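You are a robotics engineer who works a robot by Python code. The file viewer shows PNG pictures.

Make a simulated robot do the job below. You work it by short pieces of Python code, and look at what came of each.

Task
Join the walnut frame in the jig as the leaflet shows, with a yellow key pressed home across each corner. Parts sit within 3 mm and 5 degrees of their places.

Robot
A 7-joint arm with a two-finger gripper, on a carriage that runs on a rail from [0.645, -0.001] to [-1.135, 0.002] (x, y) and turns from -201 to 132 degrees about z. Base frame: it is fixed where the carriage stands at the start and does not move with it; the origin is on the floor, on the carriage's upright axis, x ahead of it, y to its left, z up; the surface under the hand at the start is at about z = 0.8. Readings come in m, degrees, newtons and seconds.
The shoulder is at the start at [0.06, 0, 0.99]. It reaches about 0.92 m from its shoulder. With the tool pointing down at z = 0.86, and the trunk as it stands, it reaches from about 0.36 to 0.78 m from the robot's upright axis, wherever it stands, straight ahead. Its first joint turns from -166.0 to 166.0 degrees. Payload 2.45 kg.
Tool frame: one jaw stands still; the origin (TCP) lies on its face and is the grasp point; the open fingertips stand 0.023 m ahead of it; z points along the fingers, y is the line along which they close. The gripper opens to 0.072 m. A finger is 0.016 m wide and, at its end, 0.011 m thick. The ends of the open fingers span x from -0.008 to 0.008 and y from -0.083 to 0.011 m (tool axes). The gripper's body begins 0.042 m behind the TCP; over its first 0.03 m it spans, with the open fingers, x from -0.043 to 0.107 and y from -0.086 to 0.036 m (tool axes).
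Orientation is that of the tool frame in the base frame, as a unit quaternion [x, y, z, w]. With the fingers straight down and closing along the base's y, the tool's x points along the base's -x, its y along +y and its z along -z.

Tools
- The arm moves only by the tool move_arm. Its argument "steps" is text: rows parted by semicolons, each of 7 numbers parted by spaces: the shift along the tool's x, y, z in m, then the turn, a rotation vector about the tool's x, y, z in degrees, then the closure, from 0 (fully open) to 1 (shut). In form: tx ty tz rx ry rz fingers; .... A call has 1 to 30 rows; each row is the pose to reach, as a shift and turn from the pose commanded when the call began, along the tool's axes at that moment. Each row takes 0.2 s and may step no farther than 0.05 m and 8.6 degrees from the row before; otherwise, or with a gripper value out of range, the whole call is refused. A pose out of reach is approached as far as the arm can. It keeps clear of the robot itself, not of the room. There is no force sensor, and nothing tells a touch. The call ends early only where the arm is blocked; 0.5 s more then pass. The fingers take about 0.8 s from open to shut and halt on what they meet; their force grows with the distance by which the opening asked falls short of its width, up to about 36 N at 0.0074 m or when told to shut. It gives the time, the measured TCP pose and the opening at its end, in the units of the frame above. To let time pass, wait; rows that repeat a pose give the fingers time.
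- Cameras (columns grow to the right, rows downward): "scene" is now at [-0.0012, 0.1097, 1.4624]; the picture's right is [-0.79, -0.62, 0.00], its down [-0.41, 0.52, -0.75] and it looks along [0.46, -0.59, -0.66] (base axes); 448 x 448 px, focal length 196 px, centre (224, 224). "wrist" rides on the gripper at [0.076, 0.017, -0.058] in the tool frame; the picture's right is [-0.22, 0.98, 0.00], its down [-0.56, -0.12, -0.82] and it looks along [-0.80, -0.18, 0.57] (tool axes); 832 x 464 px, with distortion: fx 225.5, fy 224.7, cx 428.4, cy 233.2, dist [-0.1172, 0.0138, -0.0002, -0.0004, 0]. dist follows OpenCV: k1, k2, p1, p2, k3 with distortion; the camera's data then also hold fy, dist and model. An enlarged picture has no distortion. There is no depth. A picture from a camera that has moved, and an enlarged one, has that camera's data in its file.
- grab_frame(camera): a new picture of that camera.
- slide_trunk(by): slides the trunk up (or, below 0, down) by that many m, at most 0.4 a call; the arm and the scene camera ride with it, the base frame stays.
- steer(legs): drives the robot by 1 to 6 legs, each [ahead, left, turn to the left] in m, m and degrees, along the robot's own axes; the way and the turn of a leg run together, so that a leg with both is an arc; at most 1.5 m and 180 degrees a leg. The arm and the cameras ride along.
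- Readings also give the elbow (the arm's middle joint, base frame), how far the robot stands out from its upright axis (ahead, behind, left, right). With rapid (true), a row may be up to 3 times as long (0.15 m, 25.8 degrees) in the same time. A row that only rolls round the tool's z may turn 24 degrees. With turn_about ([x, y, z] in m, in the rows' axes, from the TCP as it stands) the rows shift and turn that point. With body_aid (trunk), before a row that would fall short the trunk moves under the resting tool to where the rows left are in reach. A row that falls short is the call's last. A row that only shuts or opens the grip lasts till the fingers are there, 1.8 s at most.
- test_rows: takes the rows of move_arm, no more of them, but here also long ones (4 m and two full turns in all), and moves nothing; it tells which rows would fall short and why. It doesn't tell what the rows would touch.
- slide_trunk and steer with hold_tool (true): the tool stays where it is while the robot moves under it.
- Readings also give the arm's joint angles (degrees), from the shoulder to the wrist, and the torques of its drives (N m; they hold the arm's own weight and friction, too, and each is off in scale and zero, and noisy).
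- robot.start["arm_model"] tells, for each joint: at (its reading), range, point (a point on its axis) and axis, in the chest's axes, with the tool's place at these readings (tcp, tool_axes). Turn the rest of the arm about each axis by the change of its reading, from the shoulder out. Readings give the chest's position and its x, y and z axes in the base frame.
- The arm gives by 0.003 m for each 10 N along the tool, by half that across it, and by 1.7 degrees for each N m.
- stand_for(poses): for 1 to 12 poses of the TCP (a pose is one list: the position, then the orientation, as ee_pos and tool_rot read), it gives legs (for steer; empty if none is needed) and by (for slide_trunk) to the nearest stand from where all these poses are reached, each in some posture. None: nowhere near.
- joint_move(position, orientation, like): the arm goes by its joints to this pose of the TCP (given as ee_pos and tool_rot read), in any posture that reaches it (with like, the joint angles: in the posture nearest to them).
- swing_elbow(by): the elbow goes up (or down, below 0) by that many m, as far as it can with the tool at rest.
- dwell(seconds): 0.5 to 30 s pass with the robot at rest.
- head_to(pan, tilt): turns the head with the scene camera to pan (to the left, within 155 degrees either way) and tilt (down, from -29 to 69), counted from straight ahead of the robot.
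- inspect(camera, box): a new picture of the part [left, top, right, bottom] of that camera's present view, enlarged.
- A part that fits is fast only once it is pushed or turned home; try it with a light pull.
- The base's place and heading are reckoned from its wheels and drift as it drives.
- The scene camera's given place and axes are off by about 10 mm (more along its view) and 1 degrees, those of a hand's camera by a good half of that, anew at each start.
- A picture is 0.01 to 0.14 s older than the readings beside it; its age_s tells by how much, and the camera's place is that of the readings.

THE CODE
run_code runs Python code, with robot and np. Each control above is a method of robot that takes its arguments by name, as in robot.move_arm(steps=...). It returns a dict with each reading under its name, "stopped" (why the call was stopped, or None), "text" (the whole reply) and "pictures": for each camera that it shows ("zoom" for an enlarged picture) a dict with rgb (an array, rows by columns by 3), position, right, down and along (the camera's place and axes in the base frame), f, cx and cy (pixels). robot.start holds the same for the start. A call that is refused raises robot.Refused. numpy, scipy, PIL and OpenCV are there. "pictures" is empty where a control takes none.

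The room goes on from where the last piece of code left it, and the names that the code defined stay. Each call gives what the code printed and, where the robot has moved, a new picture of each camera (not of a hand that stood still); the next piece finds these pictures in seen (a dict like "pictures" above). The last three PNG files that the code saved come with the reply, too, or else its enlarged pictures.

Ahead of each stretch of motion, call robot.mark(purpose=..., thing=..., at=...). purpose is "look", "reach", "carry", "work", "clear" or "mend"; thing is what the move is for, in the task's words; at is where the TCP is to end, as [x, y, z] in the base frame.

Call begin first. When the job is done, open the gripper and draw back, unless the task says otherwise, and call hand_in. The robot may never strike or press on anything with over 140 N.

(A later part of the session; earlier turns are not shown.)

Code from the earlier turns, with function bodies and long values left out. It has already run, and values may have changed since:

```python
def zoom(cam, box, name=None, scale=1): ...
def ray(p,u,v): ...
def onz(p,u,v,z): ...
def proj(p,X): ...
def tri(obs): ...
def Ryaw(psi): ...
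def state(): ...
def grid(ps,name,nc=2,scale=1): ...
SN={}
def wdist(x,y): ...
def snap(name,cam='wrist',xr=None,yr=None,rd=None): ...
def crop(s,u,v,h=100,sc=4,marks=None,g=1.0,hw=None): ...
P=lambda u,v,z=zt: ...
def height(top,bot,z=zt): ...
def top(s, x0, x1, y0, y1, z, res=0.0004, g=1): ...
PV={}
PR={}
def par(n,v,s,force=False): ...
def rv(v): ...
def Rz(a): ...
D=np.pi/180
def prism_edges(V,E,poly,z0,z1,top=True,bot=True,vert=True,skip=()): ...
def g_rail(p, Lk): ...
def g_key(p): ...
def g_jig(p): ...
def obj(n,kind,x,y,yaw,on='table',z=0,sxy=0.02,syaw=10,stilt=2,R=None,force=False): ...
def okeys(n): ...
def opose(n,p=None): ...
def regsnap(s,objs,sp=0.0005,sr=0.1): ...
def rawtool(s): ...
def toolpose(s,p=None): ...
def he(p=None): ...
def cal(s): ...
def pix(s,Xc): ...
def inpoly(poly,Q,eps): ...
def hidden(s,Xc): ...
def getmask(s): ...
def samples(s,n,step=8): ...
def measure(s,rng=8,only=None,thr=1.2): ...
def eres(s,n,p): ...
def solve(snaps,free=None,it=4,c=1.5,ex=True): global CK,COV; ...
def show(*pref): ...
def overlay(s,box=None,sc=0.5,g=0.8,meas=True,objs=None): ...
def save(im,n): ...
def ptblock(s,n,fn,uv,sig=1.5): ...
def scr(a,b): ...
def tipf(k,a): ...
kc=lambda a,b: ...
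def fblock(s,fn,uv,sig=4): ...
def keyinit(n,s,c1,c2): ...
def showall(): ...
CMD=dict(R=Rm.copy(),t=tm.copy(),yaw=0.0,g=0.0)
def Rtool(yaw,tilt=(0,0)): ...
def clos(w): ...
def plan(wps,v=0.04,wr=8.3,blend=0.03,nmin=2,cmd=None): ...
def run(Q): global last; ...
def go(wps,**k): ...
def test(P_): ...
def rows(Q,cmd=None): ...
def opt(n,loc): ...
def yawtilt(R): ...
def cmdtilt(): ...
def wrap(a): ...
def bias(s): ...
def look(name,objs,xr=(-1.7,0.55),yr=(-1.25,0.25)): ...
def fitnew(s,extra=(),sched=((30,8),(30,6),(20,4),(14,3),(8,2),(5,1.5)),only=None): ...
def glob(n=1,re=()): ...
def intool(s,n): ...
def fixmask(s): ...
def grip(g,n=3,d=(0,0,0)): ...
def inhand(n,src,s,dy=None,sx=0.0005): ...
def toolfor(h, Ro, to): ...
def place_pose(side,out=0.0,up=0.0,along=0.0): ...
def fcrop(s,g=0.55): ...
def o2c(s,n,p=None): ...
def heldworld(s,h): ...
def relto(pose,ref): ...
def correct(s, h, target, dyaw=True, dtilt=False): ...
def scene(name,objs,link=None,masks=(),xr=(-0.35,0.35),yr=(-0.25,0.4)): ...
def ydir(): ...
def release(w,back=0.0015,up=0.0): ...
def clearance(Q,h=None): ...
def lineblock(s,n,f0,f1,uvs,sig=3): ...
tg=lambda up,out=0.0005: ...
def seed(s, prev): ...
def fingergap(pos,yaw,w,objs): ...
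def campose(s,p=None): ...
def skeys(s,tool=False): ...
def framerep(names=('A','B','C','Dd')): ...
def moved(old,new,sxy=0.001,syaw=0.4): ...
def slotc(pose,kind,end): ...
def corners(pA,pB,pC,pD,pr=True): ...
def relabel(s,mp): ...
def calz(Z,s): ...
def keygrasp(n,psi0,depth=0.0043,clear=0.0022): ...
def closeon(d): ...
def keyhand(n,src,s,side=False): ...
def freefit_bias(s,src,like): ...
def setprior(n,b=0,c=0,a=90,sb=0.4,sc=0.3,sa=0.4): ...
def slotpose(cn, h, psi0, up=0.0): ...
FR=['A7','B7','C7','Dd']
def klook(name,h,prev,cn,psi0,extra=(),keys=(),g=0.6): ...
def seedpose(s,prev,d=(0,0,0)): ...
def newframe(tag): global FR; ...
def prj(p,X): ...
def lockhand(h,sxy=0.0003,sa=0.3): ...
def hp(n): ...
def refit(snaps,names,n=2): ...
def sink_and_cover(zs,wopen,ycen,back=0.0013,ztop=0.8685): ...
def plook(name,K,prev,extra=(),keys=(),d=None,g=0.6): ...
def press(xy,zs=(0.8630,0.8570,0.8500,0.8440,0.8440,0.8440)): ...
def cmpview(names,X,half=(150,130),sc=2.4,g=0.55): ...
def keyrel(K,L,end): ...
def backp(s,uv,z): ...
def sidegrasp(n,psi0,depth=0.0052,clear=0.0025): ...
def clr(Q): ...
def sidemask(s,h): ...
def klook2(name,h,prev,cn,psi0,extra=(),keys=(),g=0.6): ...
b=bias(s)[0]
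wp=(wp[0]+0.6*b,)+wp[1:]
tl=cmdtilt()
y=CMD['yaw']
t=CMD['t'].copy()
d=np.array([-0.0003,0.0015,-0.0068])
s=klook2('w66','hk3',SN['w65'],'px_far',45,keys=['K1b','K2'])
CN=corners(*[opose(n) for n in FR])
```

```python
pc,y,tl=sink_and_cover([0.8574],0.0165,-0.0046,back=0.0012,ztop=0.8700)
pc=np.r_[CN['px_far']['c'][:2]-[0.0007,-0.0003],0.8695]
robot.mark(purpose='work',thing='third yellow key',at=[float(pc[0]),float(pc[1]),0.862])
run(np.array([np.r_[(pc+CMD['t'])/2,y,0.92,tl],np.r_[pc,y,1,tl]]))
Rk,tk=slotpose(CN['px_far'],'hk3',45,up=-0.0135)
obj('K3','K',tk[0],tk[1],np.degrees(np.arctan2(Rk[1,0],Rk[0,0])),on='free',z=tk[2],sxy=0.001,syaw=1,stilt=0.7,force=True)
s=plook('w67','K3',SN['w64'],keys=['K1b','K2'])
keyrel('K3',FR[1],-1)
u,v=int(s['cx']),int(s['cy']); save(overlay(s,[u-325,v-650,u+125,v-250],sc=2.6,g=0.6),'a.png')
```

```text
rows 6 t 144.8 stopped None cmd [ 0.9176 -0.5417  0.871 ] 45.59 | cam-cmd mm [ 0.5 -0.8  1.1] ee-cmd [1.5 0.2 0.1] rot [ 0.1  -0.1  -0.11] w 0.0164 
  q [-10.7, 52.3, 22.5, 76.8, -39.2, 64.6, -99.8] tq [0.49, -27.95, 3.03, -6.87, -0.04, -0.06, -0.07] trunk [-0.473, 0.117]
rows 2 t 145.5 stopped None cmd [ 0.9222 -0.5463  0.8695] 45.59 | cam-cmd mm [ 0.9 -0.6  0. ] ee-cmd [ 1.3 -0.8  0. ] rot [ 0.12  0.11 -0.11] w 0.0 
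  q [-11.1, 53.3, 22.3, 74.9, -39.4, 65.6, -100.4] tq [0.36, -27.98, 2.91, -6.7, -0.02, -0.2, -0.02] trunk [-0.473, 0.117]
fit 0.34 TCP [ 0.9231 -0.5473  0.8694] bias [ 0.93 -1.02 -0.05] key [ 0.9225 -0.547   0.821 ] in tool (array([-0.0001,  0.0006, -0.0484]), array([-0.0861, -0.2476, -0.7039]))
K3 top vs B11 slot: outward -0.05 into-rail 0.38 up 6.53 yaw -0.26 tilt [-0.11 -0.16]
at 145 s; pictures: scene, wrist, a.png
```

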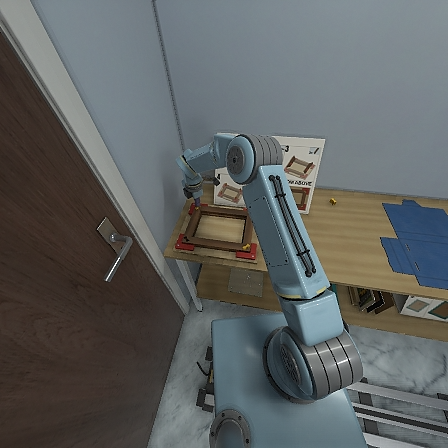

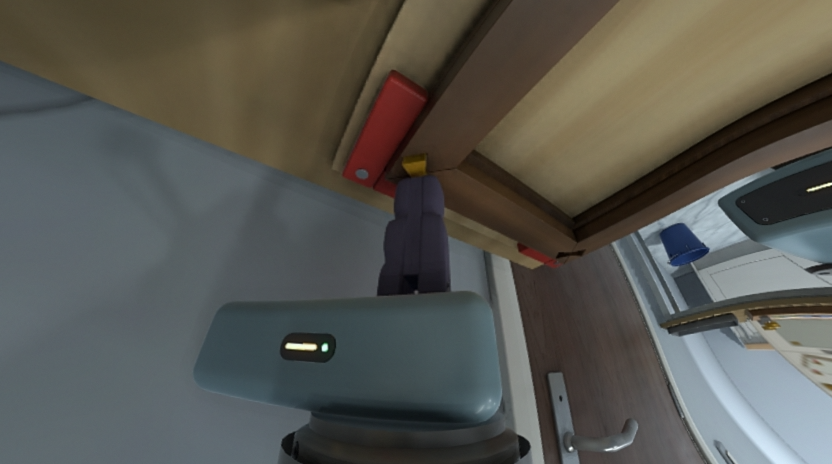

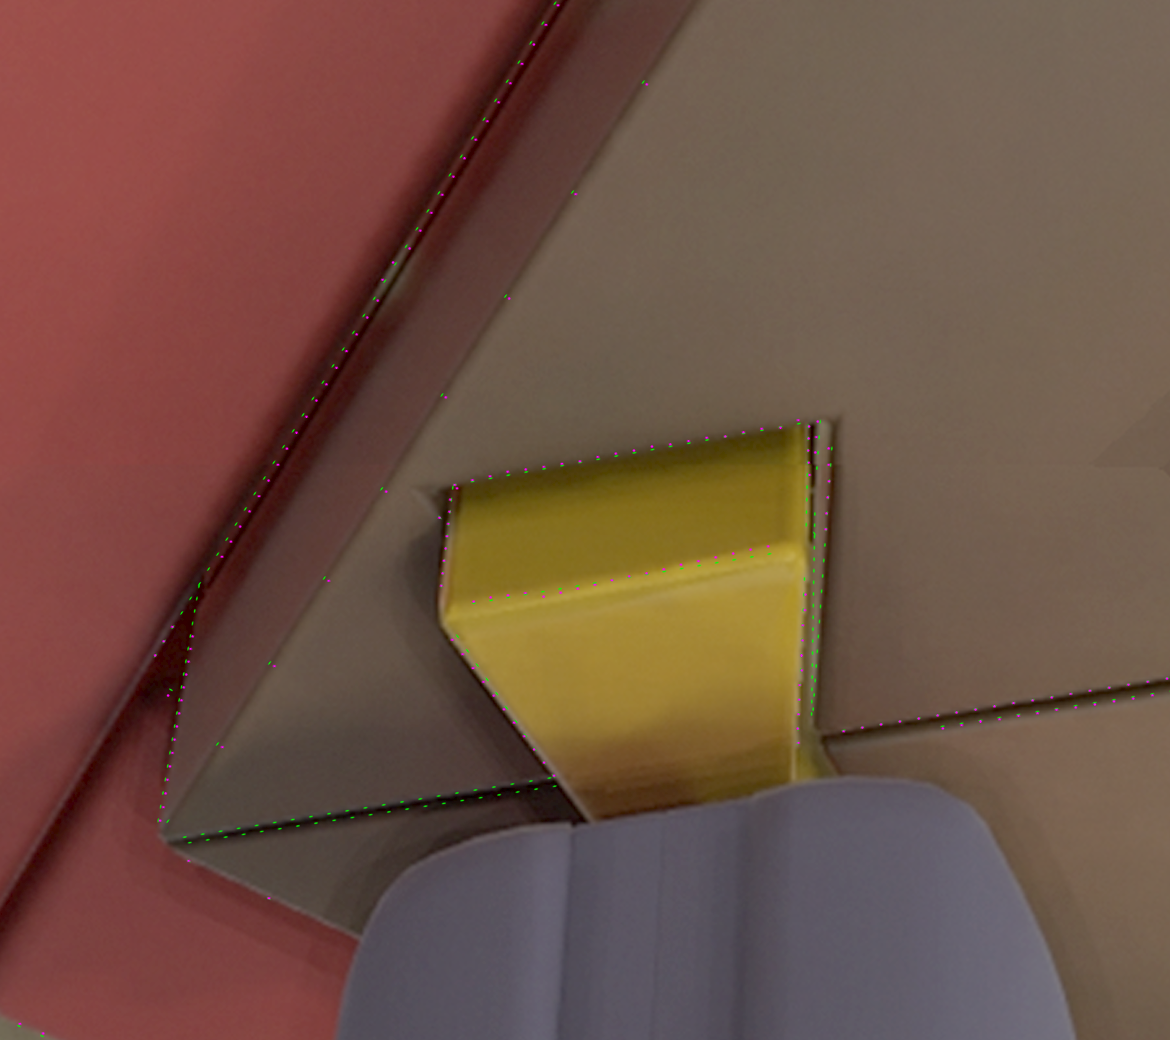

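```python
press(CMD['t'][:2],zs=(0.8630,0.8560,0.8480,0.8400,0.8345,0.8345,0.8345))
moved('K3','K3b'); newframe('12')
s=plook('w68','K3b',SN['w67'],extra=FR,keys=['K1b','K2'],d=(0,0,-0.0063))
keyrel('K3b',FR[1],-1); CN=corners(*[opose(n) for n in FR])
X=CN['px_far']['c']-CN['px_far']['k']*0.005*np.sign(CN['px_far']['k'][0])
save(cmpview(['w67','w68'],X,half=(150,150),sc=2.6),'a.png')
```

```text
rows 7 t 146.9 stopped None cmd [ 0.9222 -0.5463  0.8345] 45.59 | cam-cmd mm [-0.3 -0.5 29.3] ee-cmd [ 1.6 -0.8 28.4] rot [-0.66 -0.65 -0.04] w 0.0 
  q [-11.2, 54.0, 22.2, 75.2, -39.4, 63.5, -99.3] tq [-1.25, 7.25, -1.02, 6.27, 0.26, -0.71, -0.02] trunk [-0.473, 0.117]
fit 0.38 TCP [ 0.9227 -0.5466  0.8632] bias [ 0.57 -0.25 28.69] key [ 0.9227 -0.5466  0.8208] in tool (array([ 0.0001,  0.0007, -0.0424]), array([ 0.7579, -0.5886, -0.7757]))
K3b top vs B12 slot: outward 0.15 into-rail 0.27 up 6.33 yaw -0.36 tilt [-0.45 -0.1 ]
mx_near gap 0.00 shift(short outward) 0.76 dz 0.00 [ 0.695  -0.3778  0.8339]
mx_far gap 0.16 shift(short outward) -0.11 dz 0.00 [ 0.6939 -0.5463  0.8339]
px_near gap 0.58 shift(short outward) -0.08 dz 0.00 [ 0.9242 -0.3772  0.8339]
px_far gap 0.33 shift(short outward) 0.18 dz 0.00 [ 0.9229 -0.5463  0.8339]
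at 147 s; pictures: scene, wrist, a.png
```

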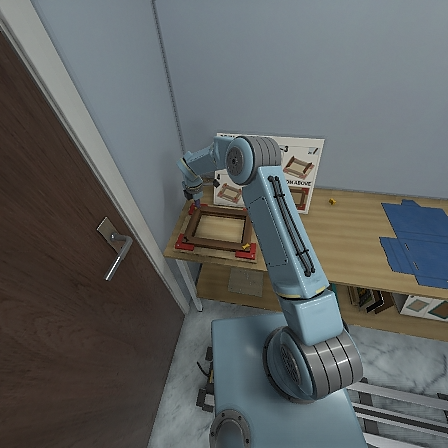

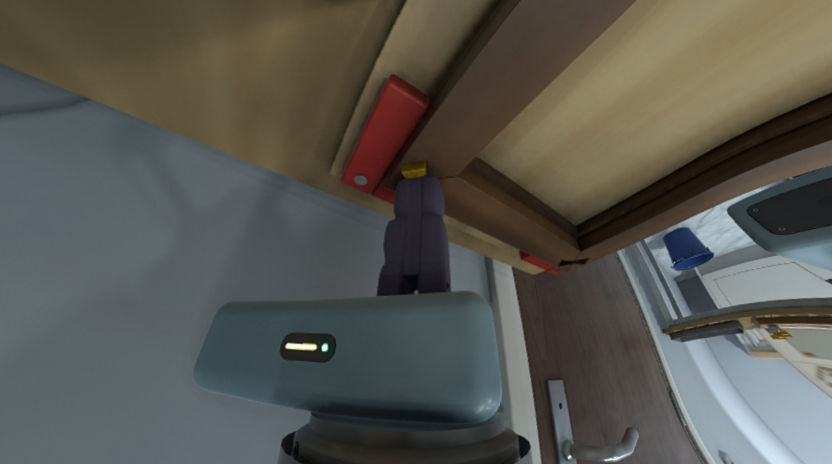

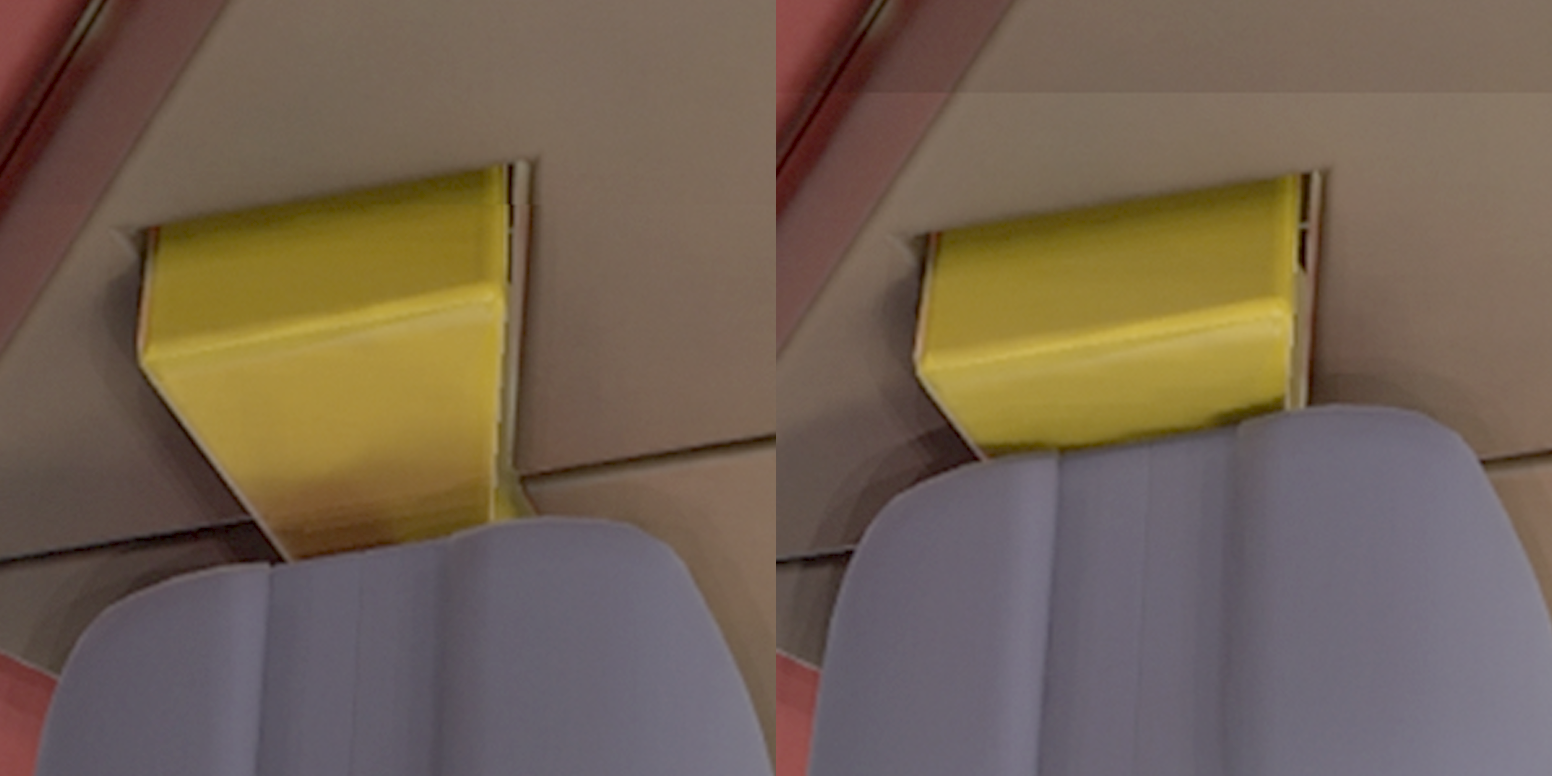

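```python
robot.mark(purpose='clear',thing='third yellow key',at=[0.916,-0.540,0.885])
tl=cmdtilt(); y=CMD['yaw']; xy=CMD['t'][:2]; u=ydir()[:2]
run(np.array([np.r_[xy,0.848,y,1,tl],np.r_[xy,0.862,y,1,tl],np.r_[xy,0.871,y,1,tl],np.r_[xy+0.004*u,0.879,y,clos(0.014),tl],np.r_[xy+0.009*u,0.885,y,clos(0.028),tl]]))
s=look('w69',['K3b','J']+FR+['K1b','K2'],xr=(-1.0,1.2),yr=(-1.25,0.25)); seed(s,SN['w64'])
fitnew(s,[],sched=((20,5),(14,3),(8,2)),only=['J']+FR)
print(fitnew(s,['K3b']+FR,sched=((14,3),(8,2),(5,1.5),(4,1.5))))
CN=corners(*[opose(n) for n in FR]); keyrel('K3b',FR[1],-1)
u,v=int(s['cx']),int(s['cy']); save(overlay(s,[u-325,v-720,u+75,v-360],sc=3,g=0.6),'a.png'); save(overlay(s,[u-325,v-720,u+75,v-360],sc=3,g=0.6,objs=[]),'b.png')
```

```text
rows 5 t 148.5 stopped None cmd [ 0.9157 -0.54    0.885 ] 45.59 | cam-cmd mm [1.3 0.6 2.1] ee-cmd [1.3 0.2 1.4] rot [-0.03 -0.13 -0.13] w 0.0279 
  q [-10.6, 50.6, 22.7, 77.4, -39.0, 65.6, -100.2] tq [0.09, -26.7, 2.86, -7.2, -0.07, -0.09, -0.05] trunk [-0.473, 0.117]
0.3903850267895796
mx_near gap 0.27 shift(short outward) 0.22 dz 0.00 [ 0.6949 -0.3775  0.8339]
mx_far gap 0.40 shift(short outward) 0.16 dz 0.00 [ 0.6941 -0.5463  0.8339]
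px_near gap 0.63 shift(short outward) 0.06 dz 0.00 [ 0.9241 -0.3775  0.8339]
px_far gap 0.14 shift(short outward) 0.17 dz 0.00 [ 0.9232 -0.5464  0.8339]
K3b top vs B12 slot: outward -0.53 into-rail 0.72 up 6.98 yaw -0.45 tilt [0.04 0.17]
at 149 s; pictures: scene, wrist, a.png, b.png
```

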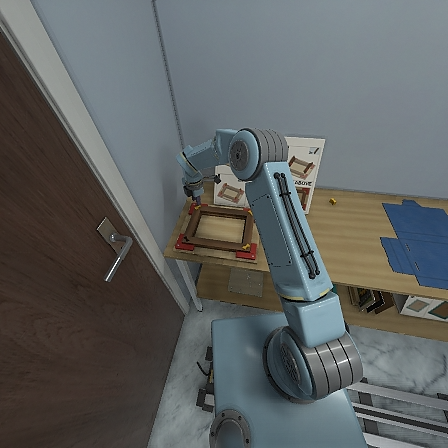

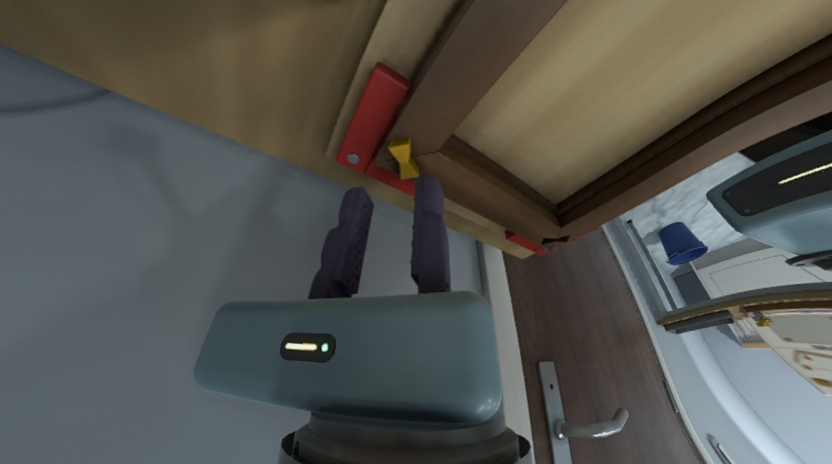

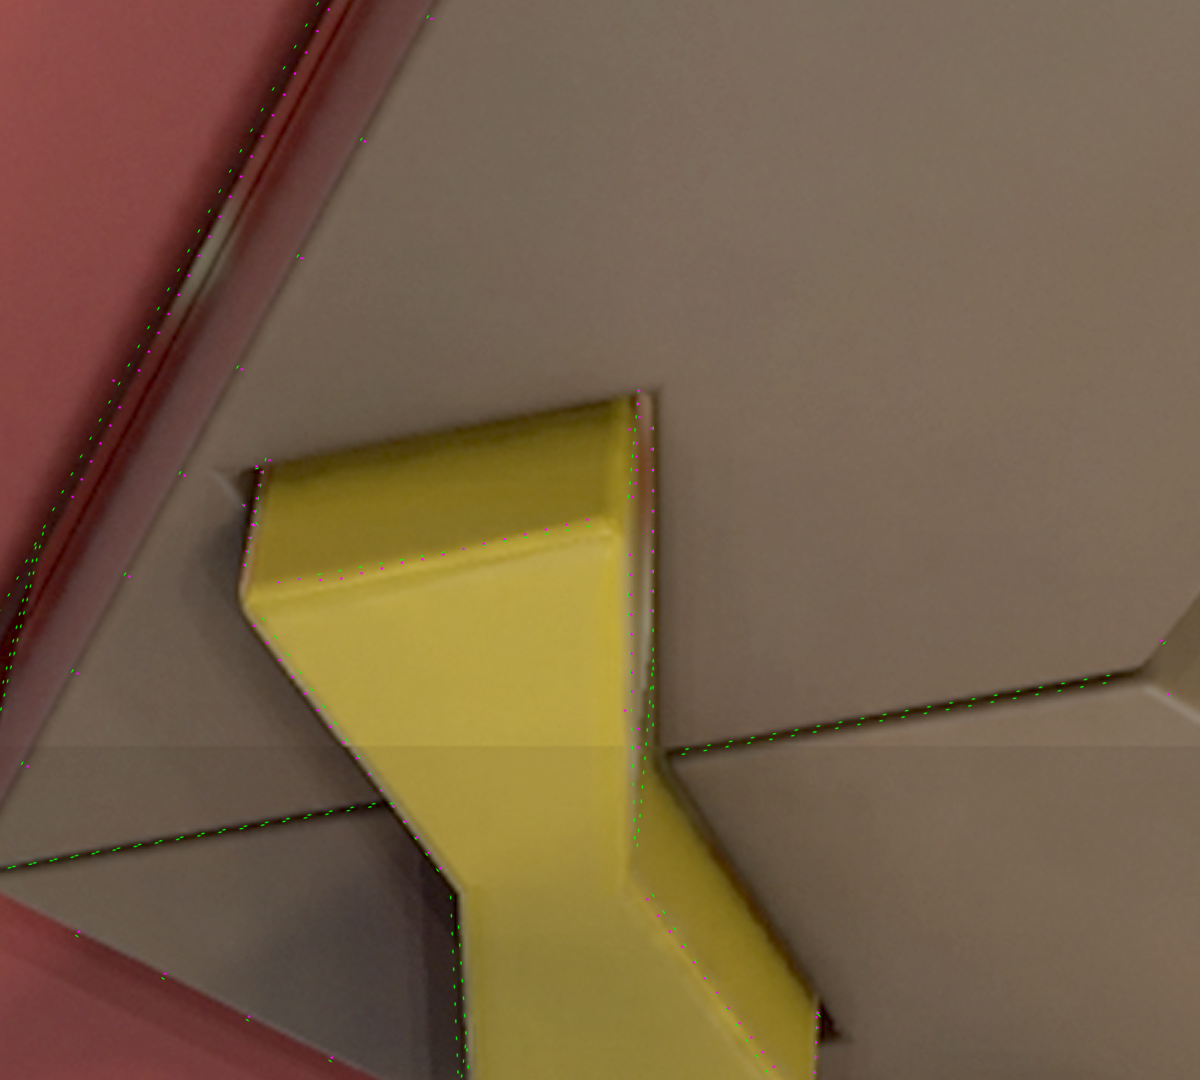

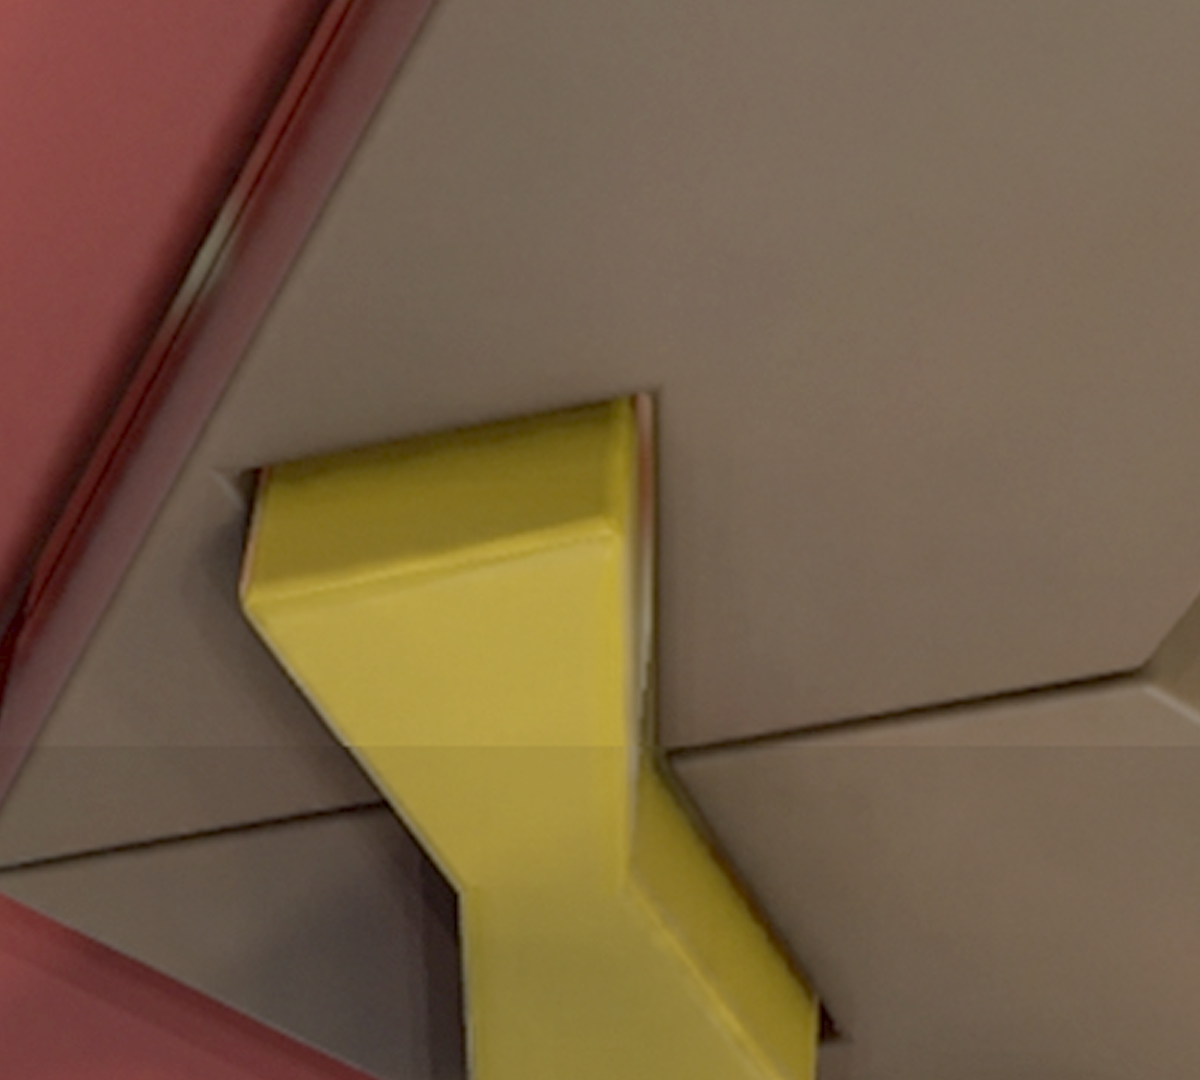

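```python
sc=scene('s22',['J']+FR+['K1b','K2','K3b'])
print(fitnew(sc,[],sched=((8,2),(5,1.5))))
print(refit([SN['w69'],sc],FR+['K2','K1b','K3b'],n=3))
framerep(FR); CN=corners(*[opose(n) for n in FR]); keyrel('K2',FR[1],1); keyrel('K1b',FR[0],-1); keyrel('K3b',FR[1],-1)
PV['K3b_z']=0.8339+0.00595-PV['kh']; PR['K3b_z']=(PV['K3b_z'],0.00003)
for k in('_b','_c'): PV['K3b'+k]=0; PR['K3b'+k]=(0,0.1*D)
print(refit([SN['w69'],sc],FR+['K3b'],n=3)); keyrel('K3b',FR[1],-1)
uv=pix(sc,o2c(sc,'J')[1][None])[0]
save(overlay(sc,[uv[0]-300,uv[1]-220,uv[0]+300,uv[1]+220],sc=2,g=0.7,objs=[]),'b.png')
s=SN['w69'];u,v=int(s['cx']),int(s['cy']); save(overlay(s,[u-325,v-700,u+75,v-320],sc=3,g=0.6),'a.png')
```

```text
0.42535598949008346
0.36720468499260106
A12 near [0.29 0.36 0.  ] [0.   0.   0.16]
B12 far [0.16 0.23 0.  ] [0.   0.   0.14]
C12 mx [-0.22  0.34  0.  ] [ 0.    0.   -0.15]
D12 px [-0.19  0.46  0.  ] [ 0.    0.   -0.21]
mx_near gap 0.53 shift(short outward) 0.09 dz 0.00 [ 0.6949 -0.3772  0.8339]
mx_far gap 0.43 shift(short outward) 0.08 dz 0.00 [ 0.694  -0.5462  0.8339]
px_near gap 0.61 shift(short outward) 0.01 dz 0.00 [ 0.9241 -0.3771  0.8339]
px_far gap 0.40 shift(short outward) 0.11 dz 0.00 [ 0.9232 -0.5462  0.8339]
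K2 top vs B12 slot: outward 0.49 into-rail -0.49 up 6.04 yaw -0.96 tilt [-0.17  0.1 ]
K1b top vs A12 slot: outward -0.14 into-rail -0.24 up 5.89 yaw 0.00 tilt [-0.79  0.35]
K3b top vs B12 slot: outward -0.22 into-rail 0.01 up 6.12 yaw -0.34 tilt [-0.19 -0.01]
0.3656771220441687
K3b top vs B12 slot: outward -0.18 into-rail -0.07 up 5.97 yaw -0.32 tilt [-0.01  0.  ]
at 149 s; pictures: b.png, a.png
```

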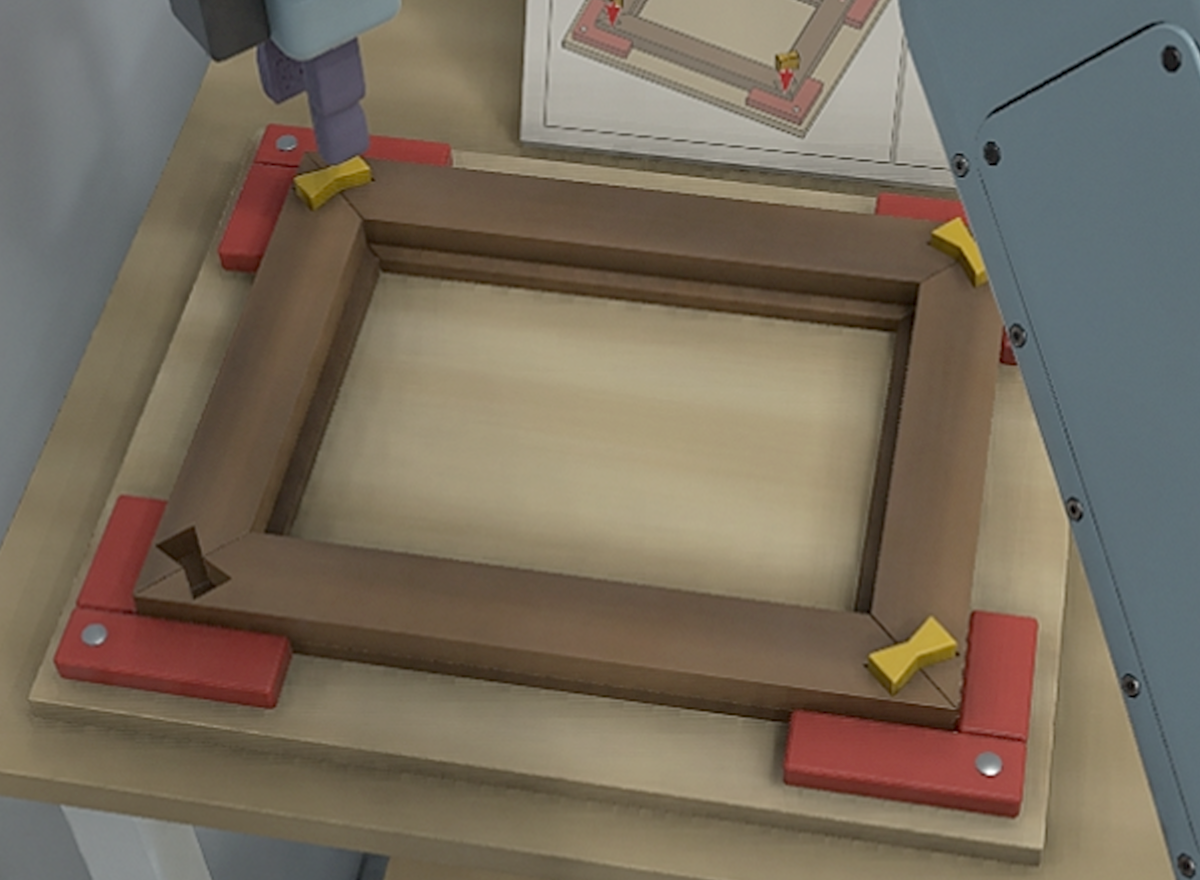

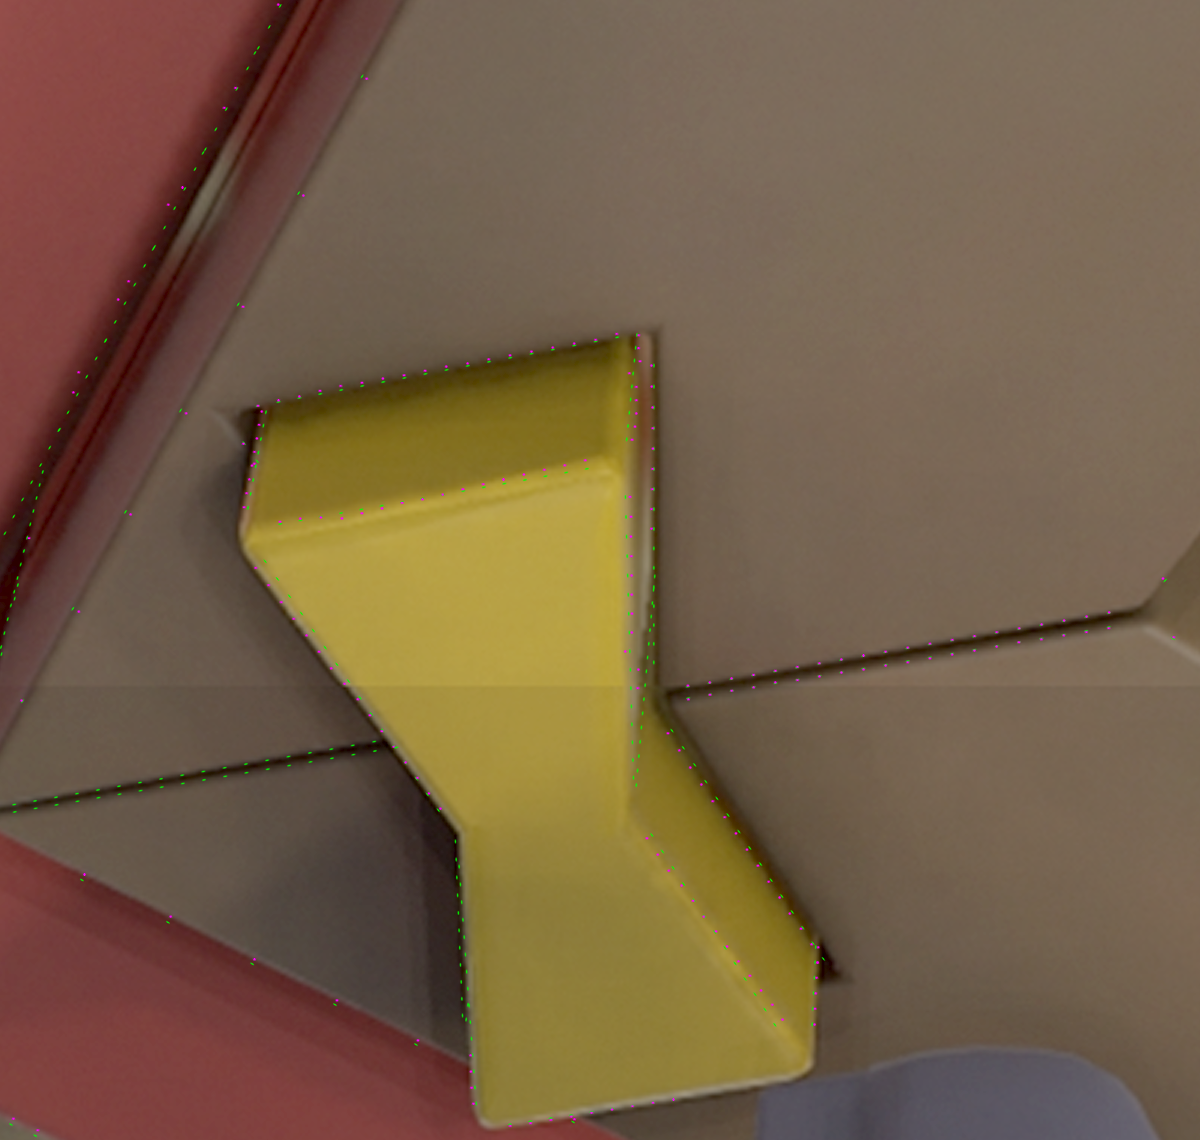

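```python
p1,ps1=keygrasp('k1',28,depth=0.0052,clear=0.002); hov=p1+[0,0,0.022]; g=clos(0.034); print(p1,ps1)
Q=plan([(CMD['t']+[-0.04,0.008,0.012],45,g),((0.45,-0.535,0.9),33,g),((0.365,-0.585,0.89),ps1,g),(hov+[0.004,0.018,0.012],ps1,g),(hov,ps1,g)],v=0.045,blend=0.03)
print(np.round(Q[:,:4],4),clr(Q),clr([Q[-1],Q[-1]-[0,0,0.022,0,0,0,0]]))
tr=robot.test_rows(steps=rows(np.r_[Q,[Q[-1]-[0,0,0.022,0,0,0,0]]]))['text']; print(tr)
assert 'every row is in reach' in tr and float(clr(Q).split()[1])>0.012
robot.mark(purpose='reach',thing='fourth yellow key',at=list(map(float,p1)))
run(Q)
s=look('w70',['k1'],xr=(-1.2,1.2))
print(fitnew(s),bias(s))
for k,sg in (('_x',0.0007),('_y',0.0007),('_a',1.5*D)): PR['k1'+k]=(PV['k1'+k],sg)
print(fitnew(s,['k1'],sched=((8,2),(5,1.5))),bias(s))
for n in ('k1',): print(n,np.round([PV[n+'_x'],PV[n+'_y'],PV[n+'_a']/D],4),intool(s,n))
u,v=int(s['cx']),int(s['cy']); save(overlay(s,[u-475,v-800,u+125,v-280],sc=2,g=0.7),'a.png')
```

```text
[ 0.3269 -0.6856  0.8371] 28.09164771006192
[[ 0.8988 -0.5367  0.89   45.337 ]
 [ 0.8595 -0.5323  0.8968 44.5289]
 [ 0.8147 -0.5324  0.8974 43.2797]
 [ 0.7699 -0.5328  0.8977 42.0168]
 [ 0.7251 -0.5331  0.8981 40.7539]
 [ 0.6803 -0.5334  0.8984 39.4909]
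 [ 0.6355 -0.5337  0.8987 38.228 ]
 [ 0.5907 -0.534   0.899  36.9651]
 [ 0.5459 -0.5343  0.8993 35.7022]
 [ 0.5011 -0.5346  0.8996 34.4392]
 [ 0.4564 -0.5367  0.8996 33.0904]
 [ 0.4159 -0.5551  0.896  31.0315]
 [ 0.3779 -0.5783  0.8913 28.868 ]
 [ 0.3531 -0.614   0.8834 28.096 ]
 [ 0.3366 -0.6544  0.8737 28.0916]
 [ 0.3289 -0.678   0.8636 28.0916]
 [ 0.3269 -0.6856  0.8591 28.0916]] leaflet 0.0221 xmax 0.980 ymin -0.775 leaflet 0.0548 xmax 0.397 ymin -0.775
every row is in reach
rows 17 t 152.4 stopped None cmd [ 0.3269 -0.6856  0.8591] 28.09 | cam-cmd mm [-0.8 -1.   0. ] ee-cmd [ 1.1 -0.8  0.6] rot [0.26 0.03 0.06] w 0.034 
  q [42.2, 58.7, 18.3, 63.3, -37.7, 71.5, -145.8] tq [0.57, -28.93, 2.59, -7.48, 0.1, -0.16, -0.05] trunk [-0.473, 0.117]
0.5614979295999142 (array([-0.0009, -0.0013,  0.0005]), np.float64(0.07019847553266345), array([0.2454, 0.1174]))
0.5319852462627592 (array([-0.0003, -0.0012,  0.0006]), np.float64(0.053102176453450056), array([0.2645, 0.0929]))
k1 [  0.3344  -0.6982 -62.1913] (array([ 0.0015, -0.014 , -0.0598]), array([ -0.2509,  -0.1848, -90.3358]))
at 152 s; pictures: scene, wrist, a.png
```

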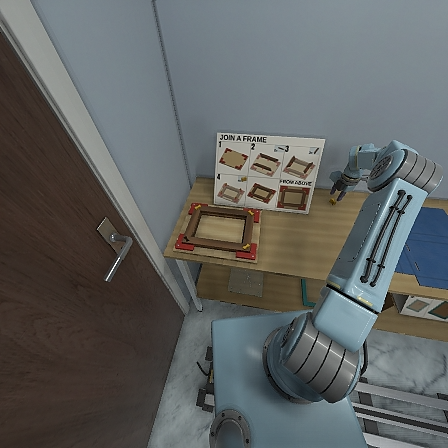

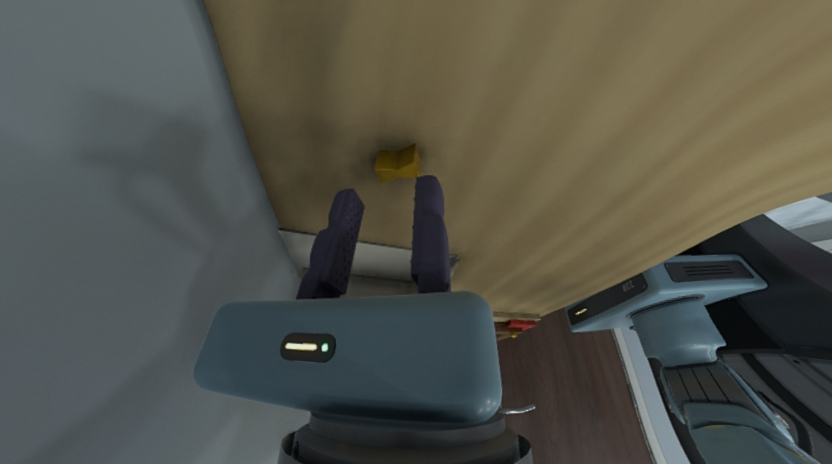

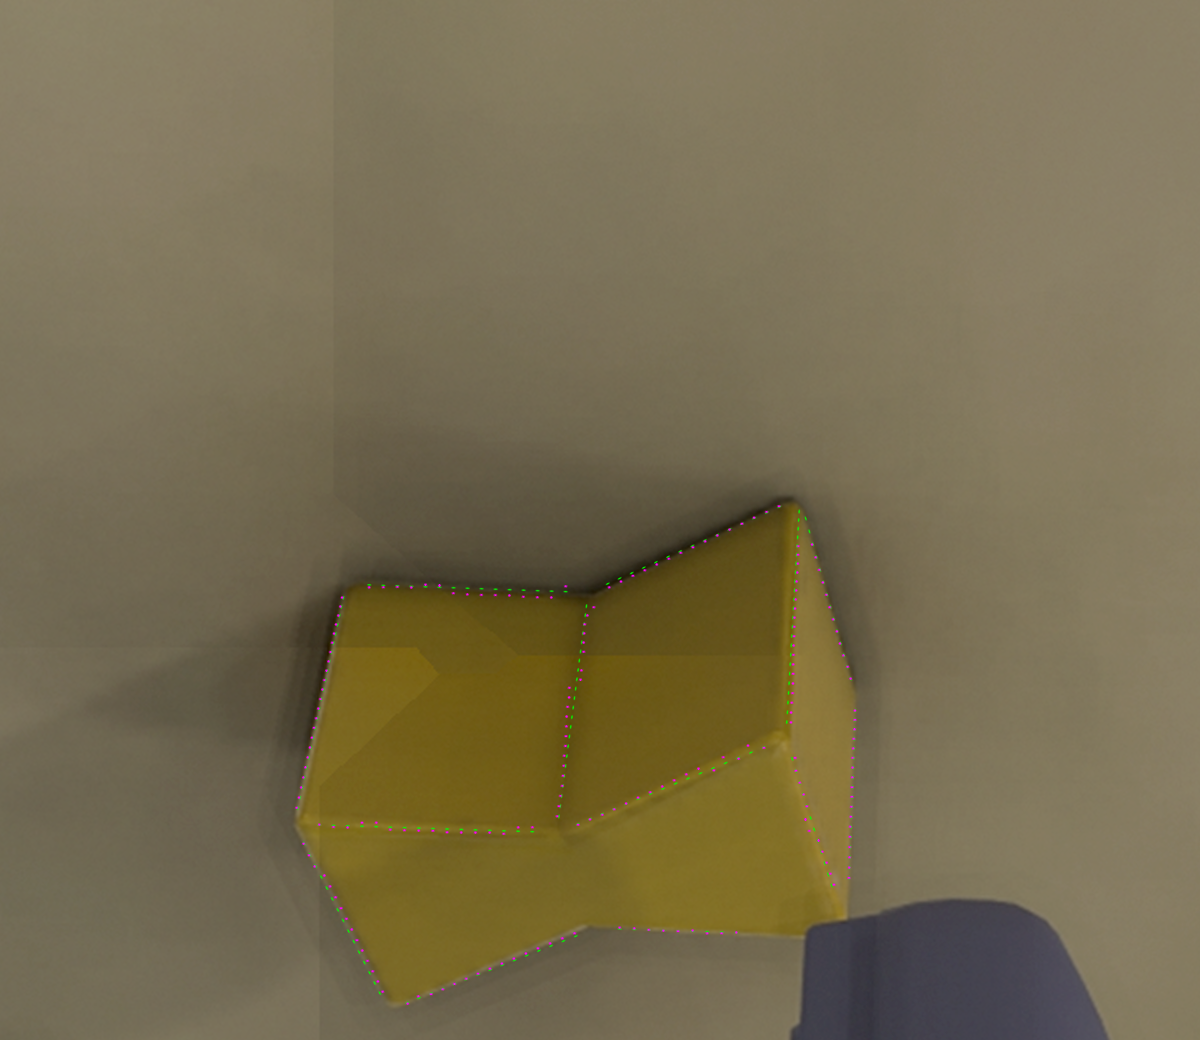

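```python
p1,ps1=keygrasp('k1',28,depth=0.0052,clear=0.0017); b=bias(SN['w70'])
tgt=p1-np.r_[b[0][:2]*0.5,0.0004]
go([(np.r_[tgt[:2],tgt[2]+0.012],ps1-0.1,g,(-0.15,0)),(tgt,ps1-0.1,g,(-0.15,0))],v=0.012,blend=0.005)
s=look('w71',['k1'],xr=(-1.2,1.2)); seed(s,SN['w70'])
print(fitnew(s,sched=((30,6),(20,5),(14,3),(8,2),(5,1.5))),bias(s))
print(intool(s,'k1'))
u,v=int(s['cx']),int(s['cy']); save(overlay(s,[u-475,v-650,u+125,v-130],sc=1.6,g=0.7),'a.png')
```

```text
rows 4 t 153.5 stopped None cmd [ 0.328  -0.6851  0.8367] 27.71 | cam-cmd mm [ 1.6 -0.1  0.9] ee-cmd [0.4 0.7 0.5] rot [-0.13 -0.12 -0.06] w 0.034 
  q [42.3, 60.0, 18.3, 64.9, -37.0, 67.5, -143.3] tq [0.02, -29.61, 2.55, -7.27, 0.01, -0.18, -0.01] trunk [-0.473, 0.117]
0.6317861094214763 (array([ 0.0007, -0.0006,  0.0004]), np.float64(-0.07270155214555984), array([-0.1398, -0.1001]))
(array([-0.0007, -0.0134, -0.0373]), array([  0.2742,   0.2017, -89.8271]))
at 154 s; pictures: scene, wrist, a.png
```

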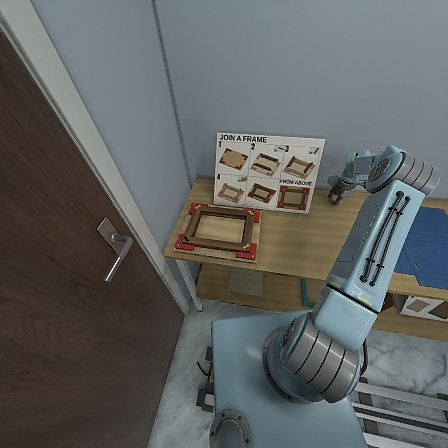

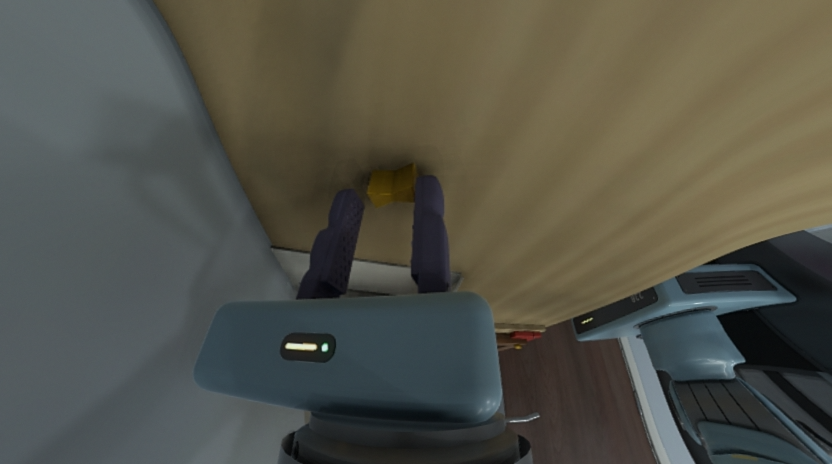

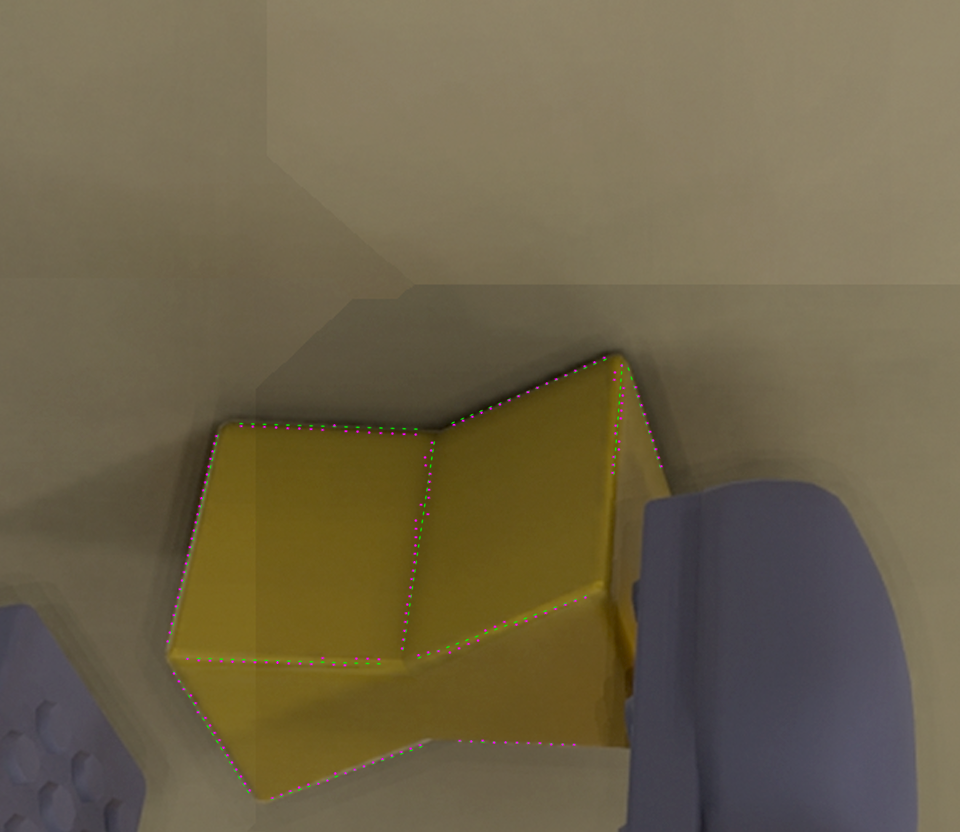

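```python
d=-ydir()*0.0008; d[2]=0
tl=cmdtilt(); t=CMD['t']+d; y=CMD['yaw']
run(np.array([np.r_[t,y,clos(0.028),tl],np.r_[t,y,1,tl],np.r_[t,y,1,tl]]))
keyhand('hk1','k1',SN['w71']); PV['hk1_y']=-0.0118; PR['hk1_y']=(-0.0118,0.001); PV['hk1_z']+=0.0008; PR['hk1_z']=(PV['hk1_z'],0.0004)
s=look('w72',['hk1'],xr=(-1.2,1.2)); seed(s,SN['w71'])
setprior('hk1',0.3,0,90,sb=1,sc=0.5)
print(fitnew(s,['hk1'],sched=((20,5),(14,3),(8,2),(5,1.5))),bias(s)); hp('hk1')
u,v=int(s['cx']),int(s['cy']); save(overlay(s,[u-475,v-650,u+125,v-130],sc=1.6,g=0.7),'a.png')
sc=scene('s23',['J']+FR+['K1b','K2','K3b'])
print(fitnew(sc,[],sched=((8,2),(5,1.5))))
print(refit([SN['w69'],sc],FR+['K2','K1b','K3b'],n=3))
framerep(FR); CN=corners(*[opose(n) for n in FR]); keyrel('K2',FR[1],1); keyrel('K1b',FR[0],-1); keyrel('K3b',FR[1],-1)
lockhand('hk1')
R,t=toolfor('hk1',*slotpose(CN['px_near'],'hk1',45,up=0.003)); yw,tl=yawtilt(R); print(t,yw,tl)
c=CMD['t']
Q=plan([(c+[0,0.002,0.02],CMD['yaw'],1),((0.36,-0.60,0.888),CMD['yaw'],1),((0.43,-0.545,0.9),31,1),(t+[-0.05,-0.017,0.026],yw,1,tl),(t+[0,0,0.015],yw,1,tl),(t+[0,0,0.002],yw,1,tl)],v=0.045,blend=0.025)
Q=np.r_[Q,Q[-1:]]; Q[-1,2]-=0.002
print(np.round(Q[:,:4],4),clr(Q),clr([Q[-1],Q[-1]-[0,0,0.018,0,0,0,0]]))
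print(robot.test_rows(steps=rows(Q))['text'])
```

```text
rows 3 t 154.9 stopped None cmd [ 0.3284 -0.6858  0.8367] 27.71 | cam-cmd mm [0.4 0.3 0. ] ee-cmd [ 0.5  0.5 -0.3] rot [-0.09 -0.2  -0.19] w 0.0233 
  q [42.2, 60.2, 18.3, 64.6, -37.0, 67.7, -143.4] tq [0.3, -29.76, 2.53, -7.05, 0.05, -0.1, -0.03] trunk [-0.473, 0.117]
0.6035335912537444 (array([ 0.0006,  0.0002, -0.0001]), np.float64(-0.18897950610210046), array([-0.0928, -0.195 ]))
hk1 [-0.47, -11.78, -37.19] [89.83, -0.03, -0.09]
0.2453763264668918
0.3385481849667516
A12 near [0.28 0.4  0.  ] [0.   0.   0.15]
B12 far [0.15 0.2  0.  ] [0.   0.   0.12]
C12 mx [-0.14  0.32  0.  ] [ 0.    0.   -0.06]
D12 px [-0.22  0.47  0.  ] [ 0.    0.   -0.21]
mx_near gap 0.58 shift(short outward) 0.21 dz 0.00 [ 0.6948 -0.3771  0.8339]
mx_far gap 0.35 shift(short outward) -0.04 dz 0.00 [ 0.6941 -0.5462  0.8339]
px_near gap 0.62 shift(short outward) 0.01 dz 0.00 [ 0.9241 -0.3771  0.8339]
px_far gap 0.41 shift(short outward) 0.08 dz 0.00 [ 0.9232 -0.5462  0.8339]
K2 top vs B12 slot: outward 0.36 into-rail -0.36 up 5.95 yaw -0.58 tilt [-0.04  0.03]
K1b top vs A12 slot: outward -0.14 into-rail -0.19 up 5.87 yaw -0.01 tilt [-0.75  0.38]
K3b top vs B12 slot: outward -0.15 into-rail -0.10 up 5.97 yaw -0.24 tilt [-0.01  0.  ]
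[ 0.9161 -0.3684  0.8741] 45.0567966076792 [-0.0425  0.0861]
[[ 0.33   -0.6799  0.8535 27.7087]
 [ 0.3426 -0.6461  0.8708 27.7087]
 [ 0.3587 -0.6067  0.8853 27.7926]
 [ 0.3904 -0.5762  0.8932 29.1359]
 [ 0.4259 -0.5492  0.8989 30.7724]
 [ 0.4671 -0.5314  0.9    32.1965]
 [ 0.5094 -0.5159  0.9    33.5585]
 [ 0.5516 -0.5005  0.9    34.9205]
 [ 0.5939 -0.485   0.9    36.2826]
 [ 0.6362 -0.4695  0.9    37.6446]
 [ 0.6784 -0.4541  0.9    39.0067]
 [ 0.7207 -0.4386  0.9001 40.3687]
 [ 0.7629 -0.4232  0.9001 41.7307]
 [ 0.8052 -0.4077  0.9001 43.0928]
 [ 0.8475 -0.3922  0.9    44.4459]
 [ 0.8895 -0.3774  0.8949 45.0538]
 [ 0.9124 -0.3697  0.8841 45.0568]
 [ 0.9161 -0.3684  0.8761 45.0568]
 [ 0.9161 -0.3684  0.8741 45.0568]] leaflet 0.0196 xmax 0.997 ymin -0.769 leaflet 0.1821 xmax 0.997 ymin -0.449
every row is in reach
at 155 s; pictures: scene, wrist, a.png
```

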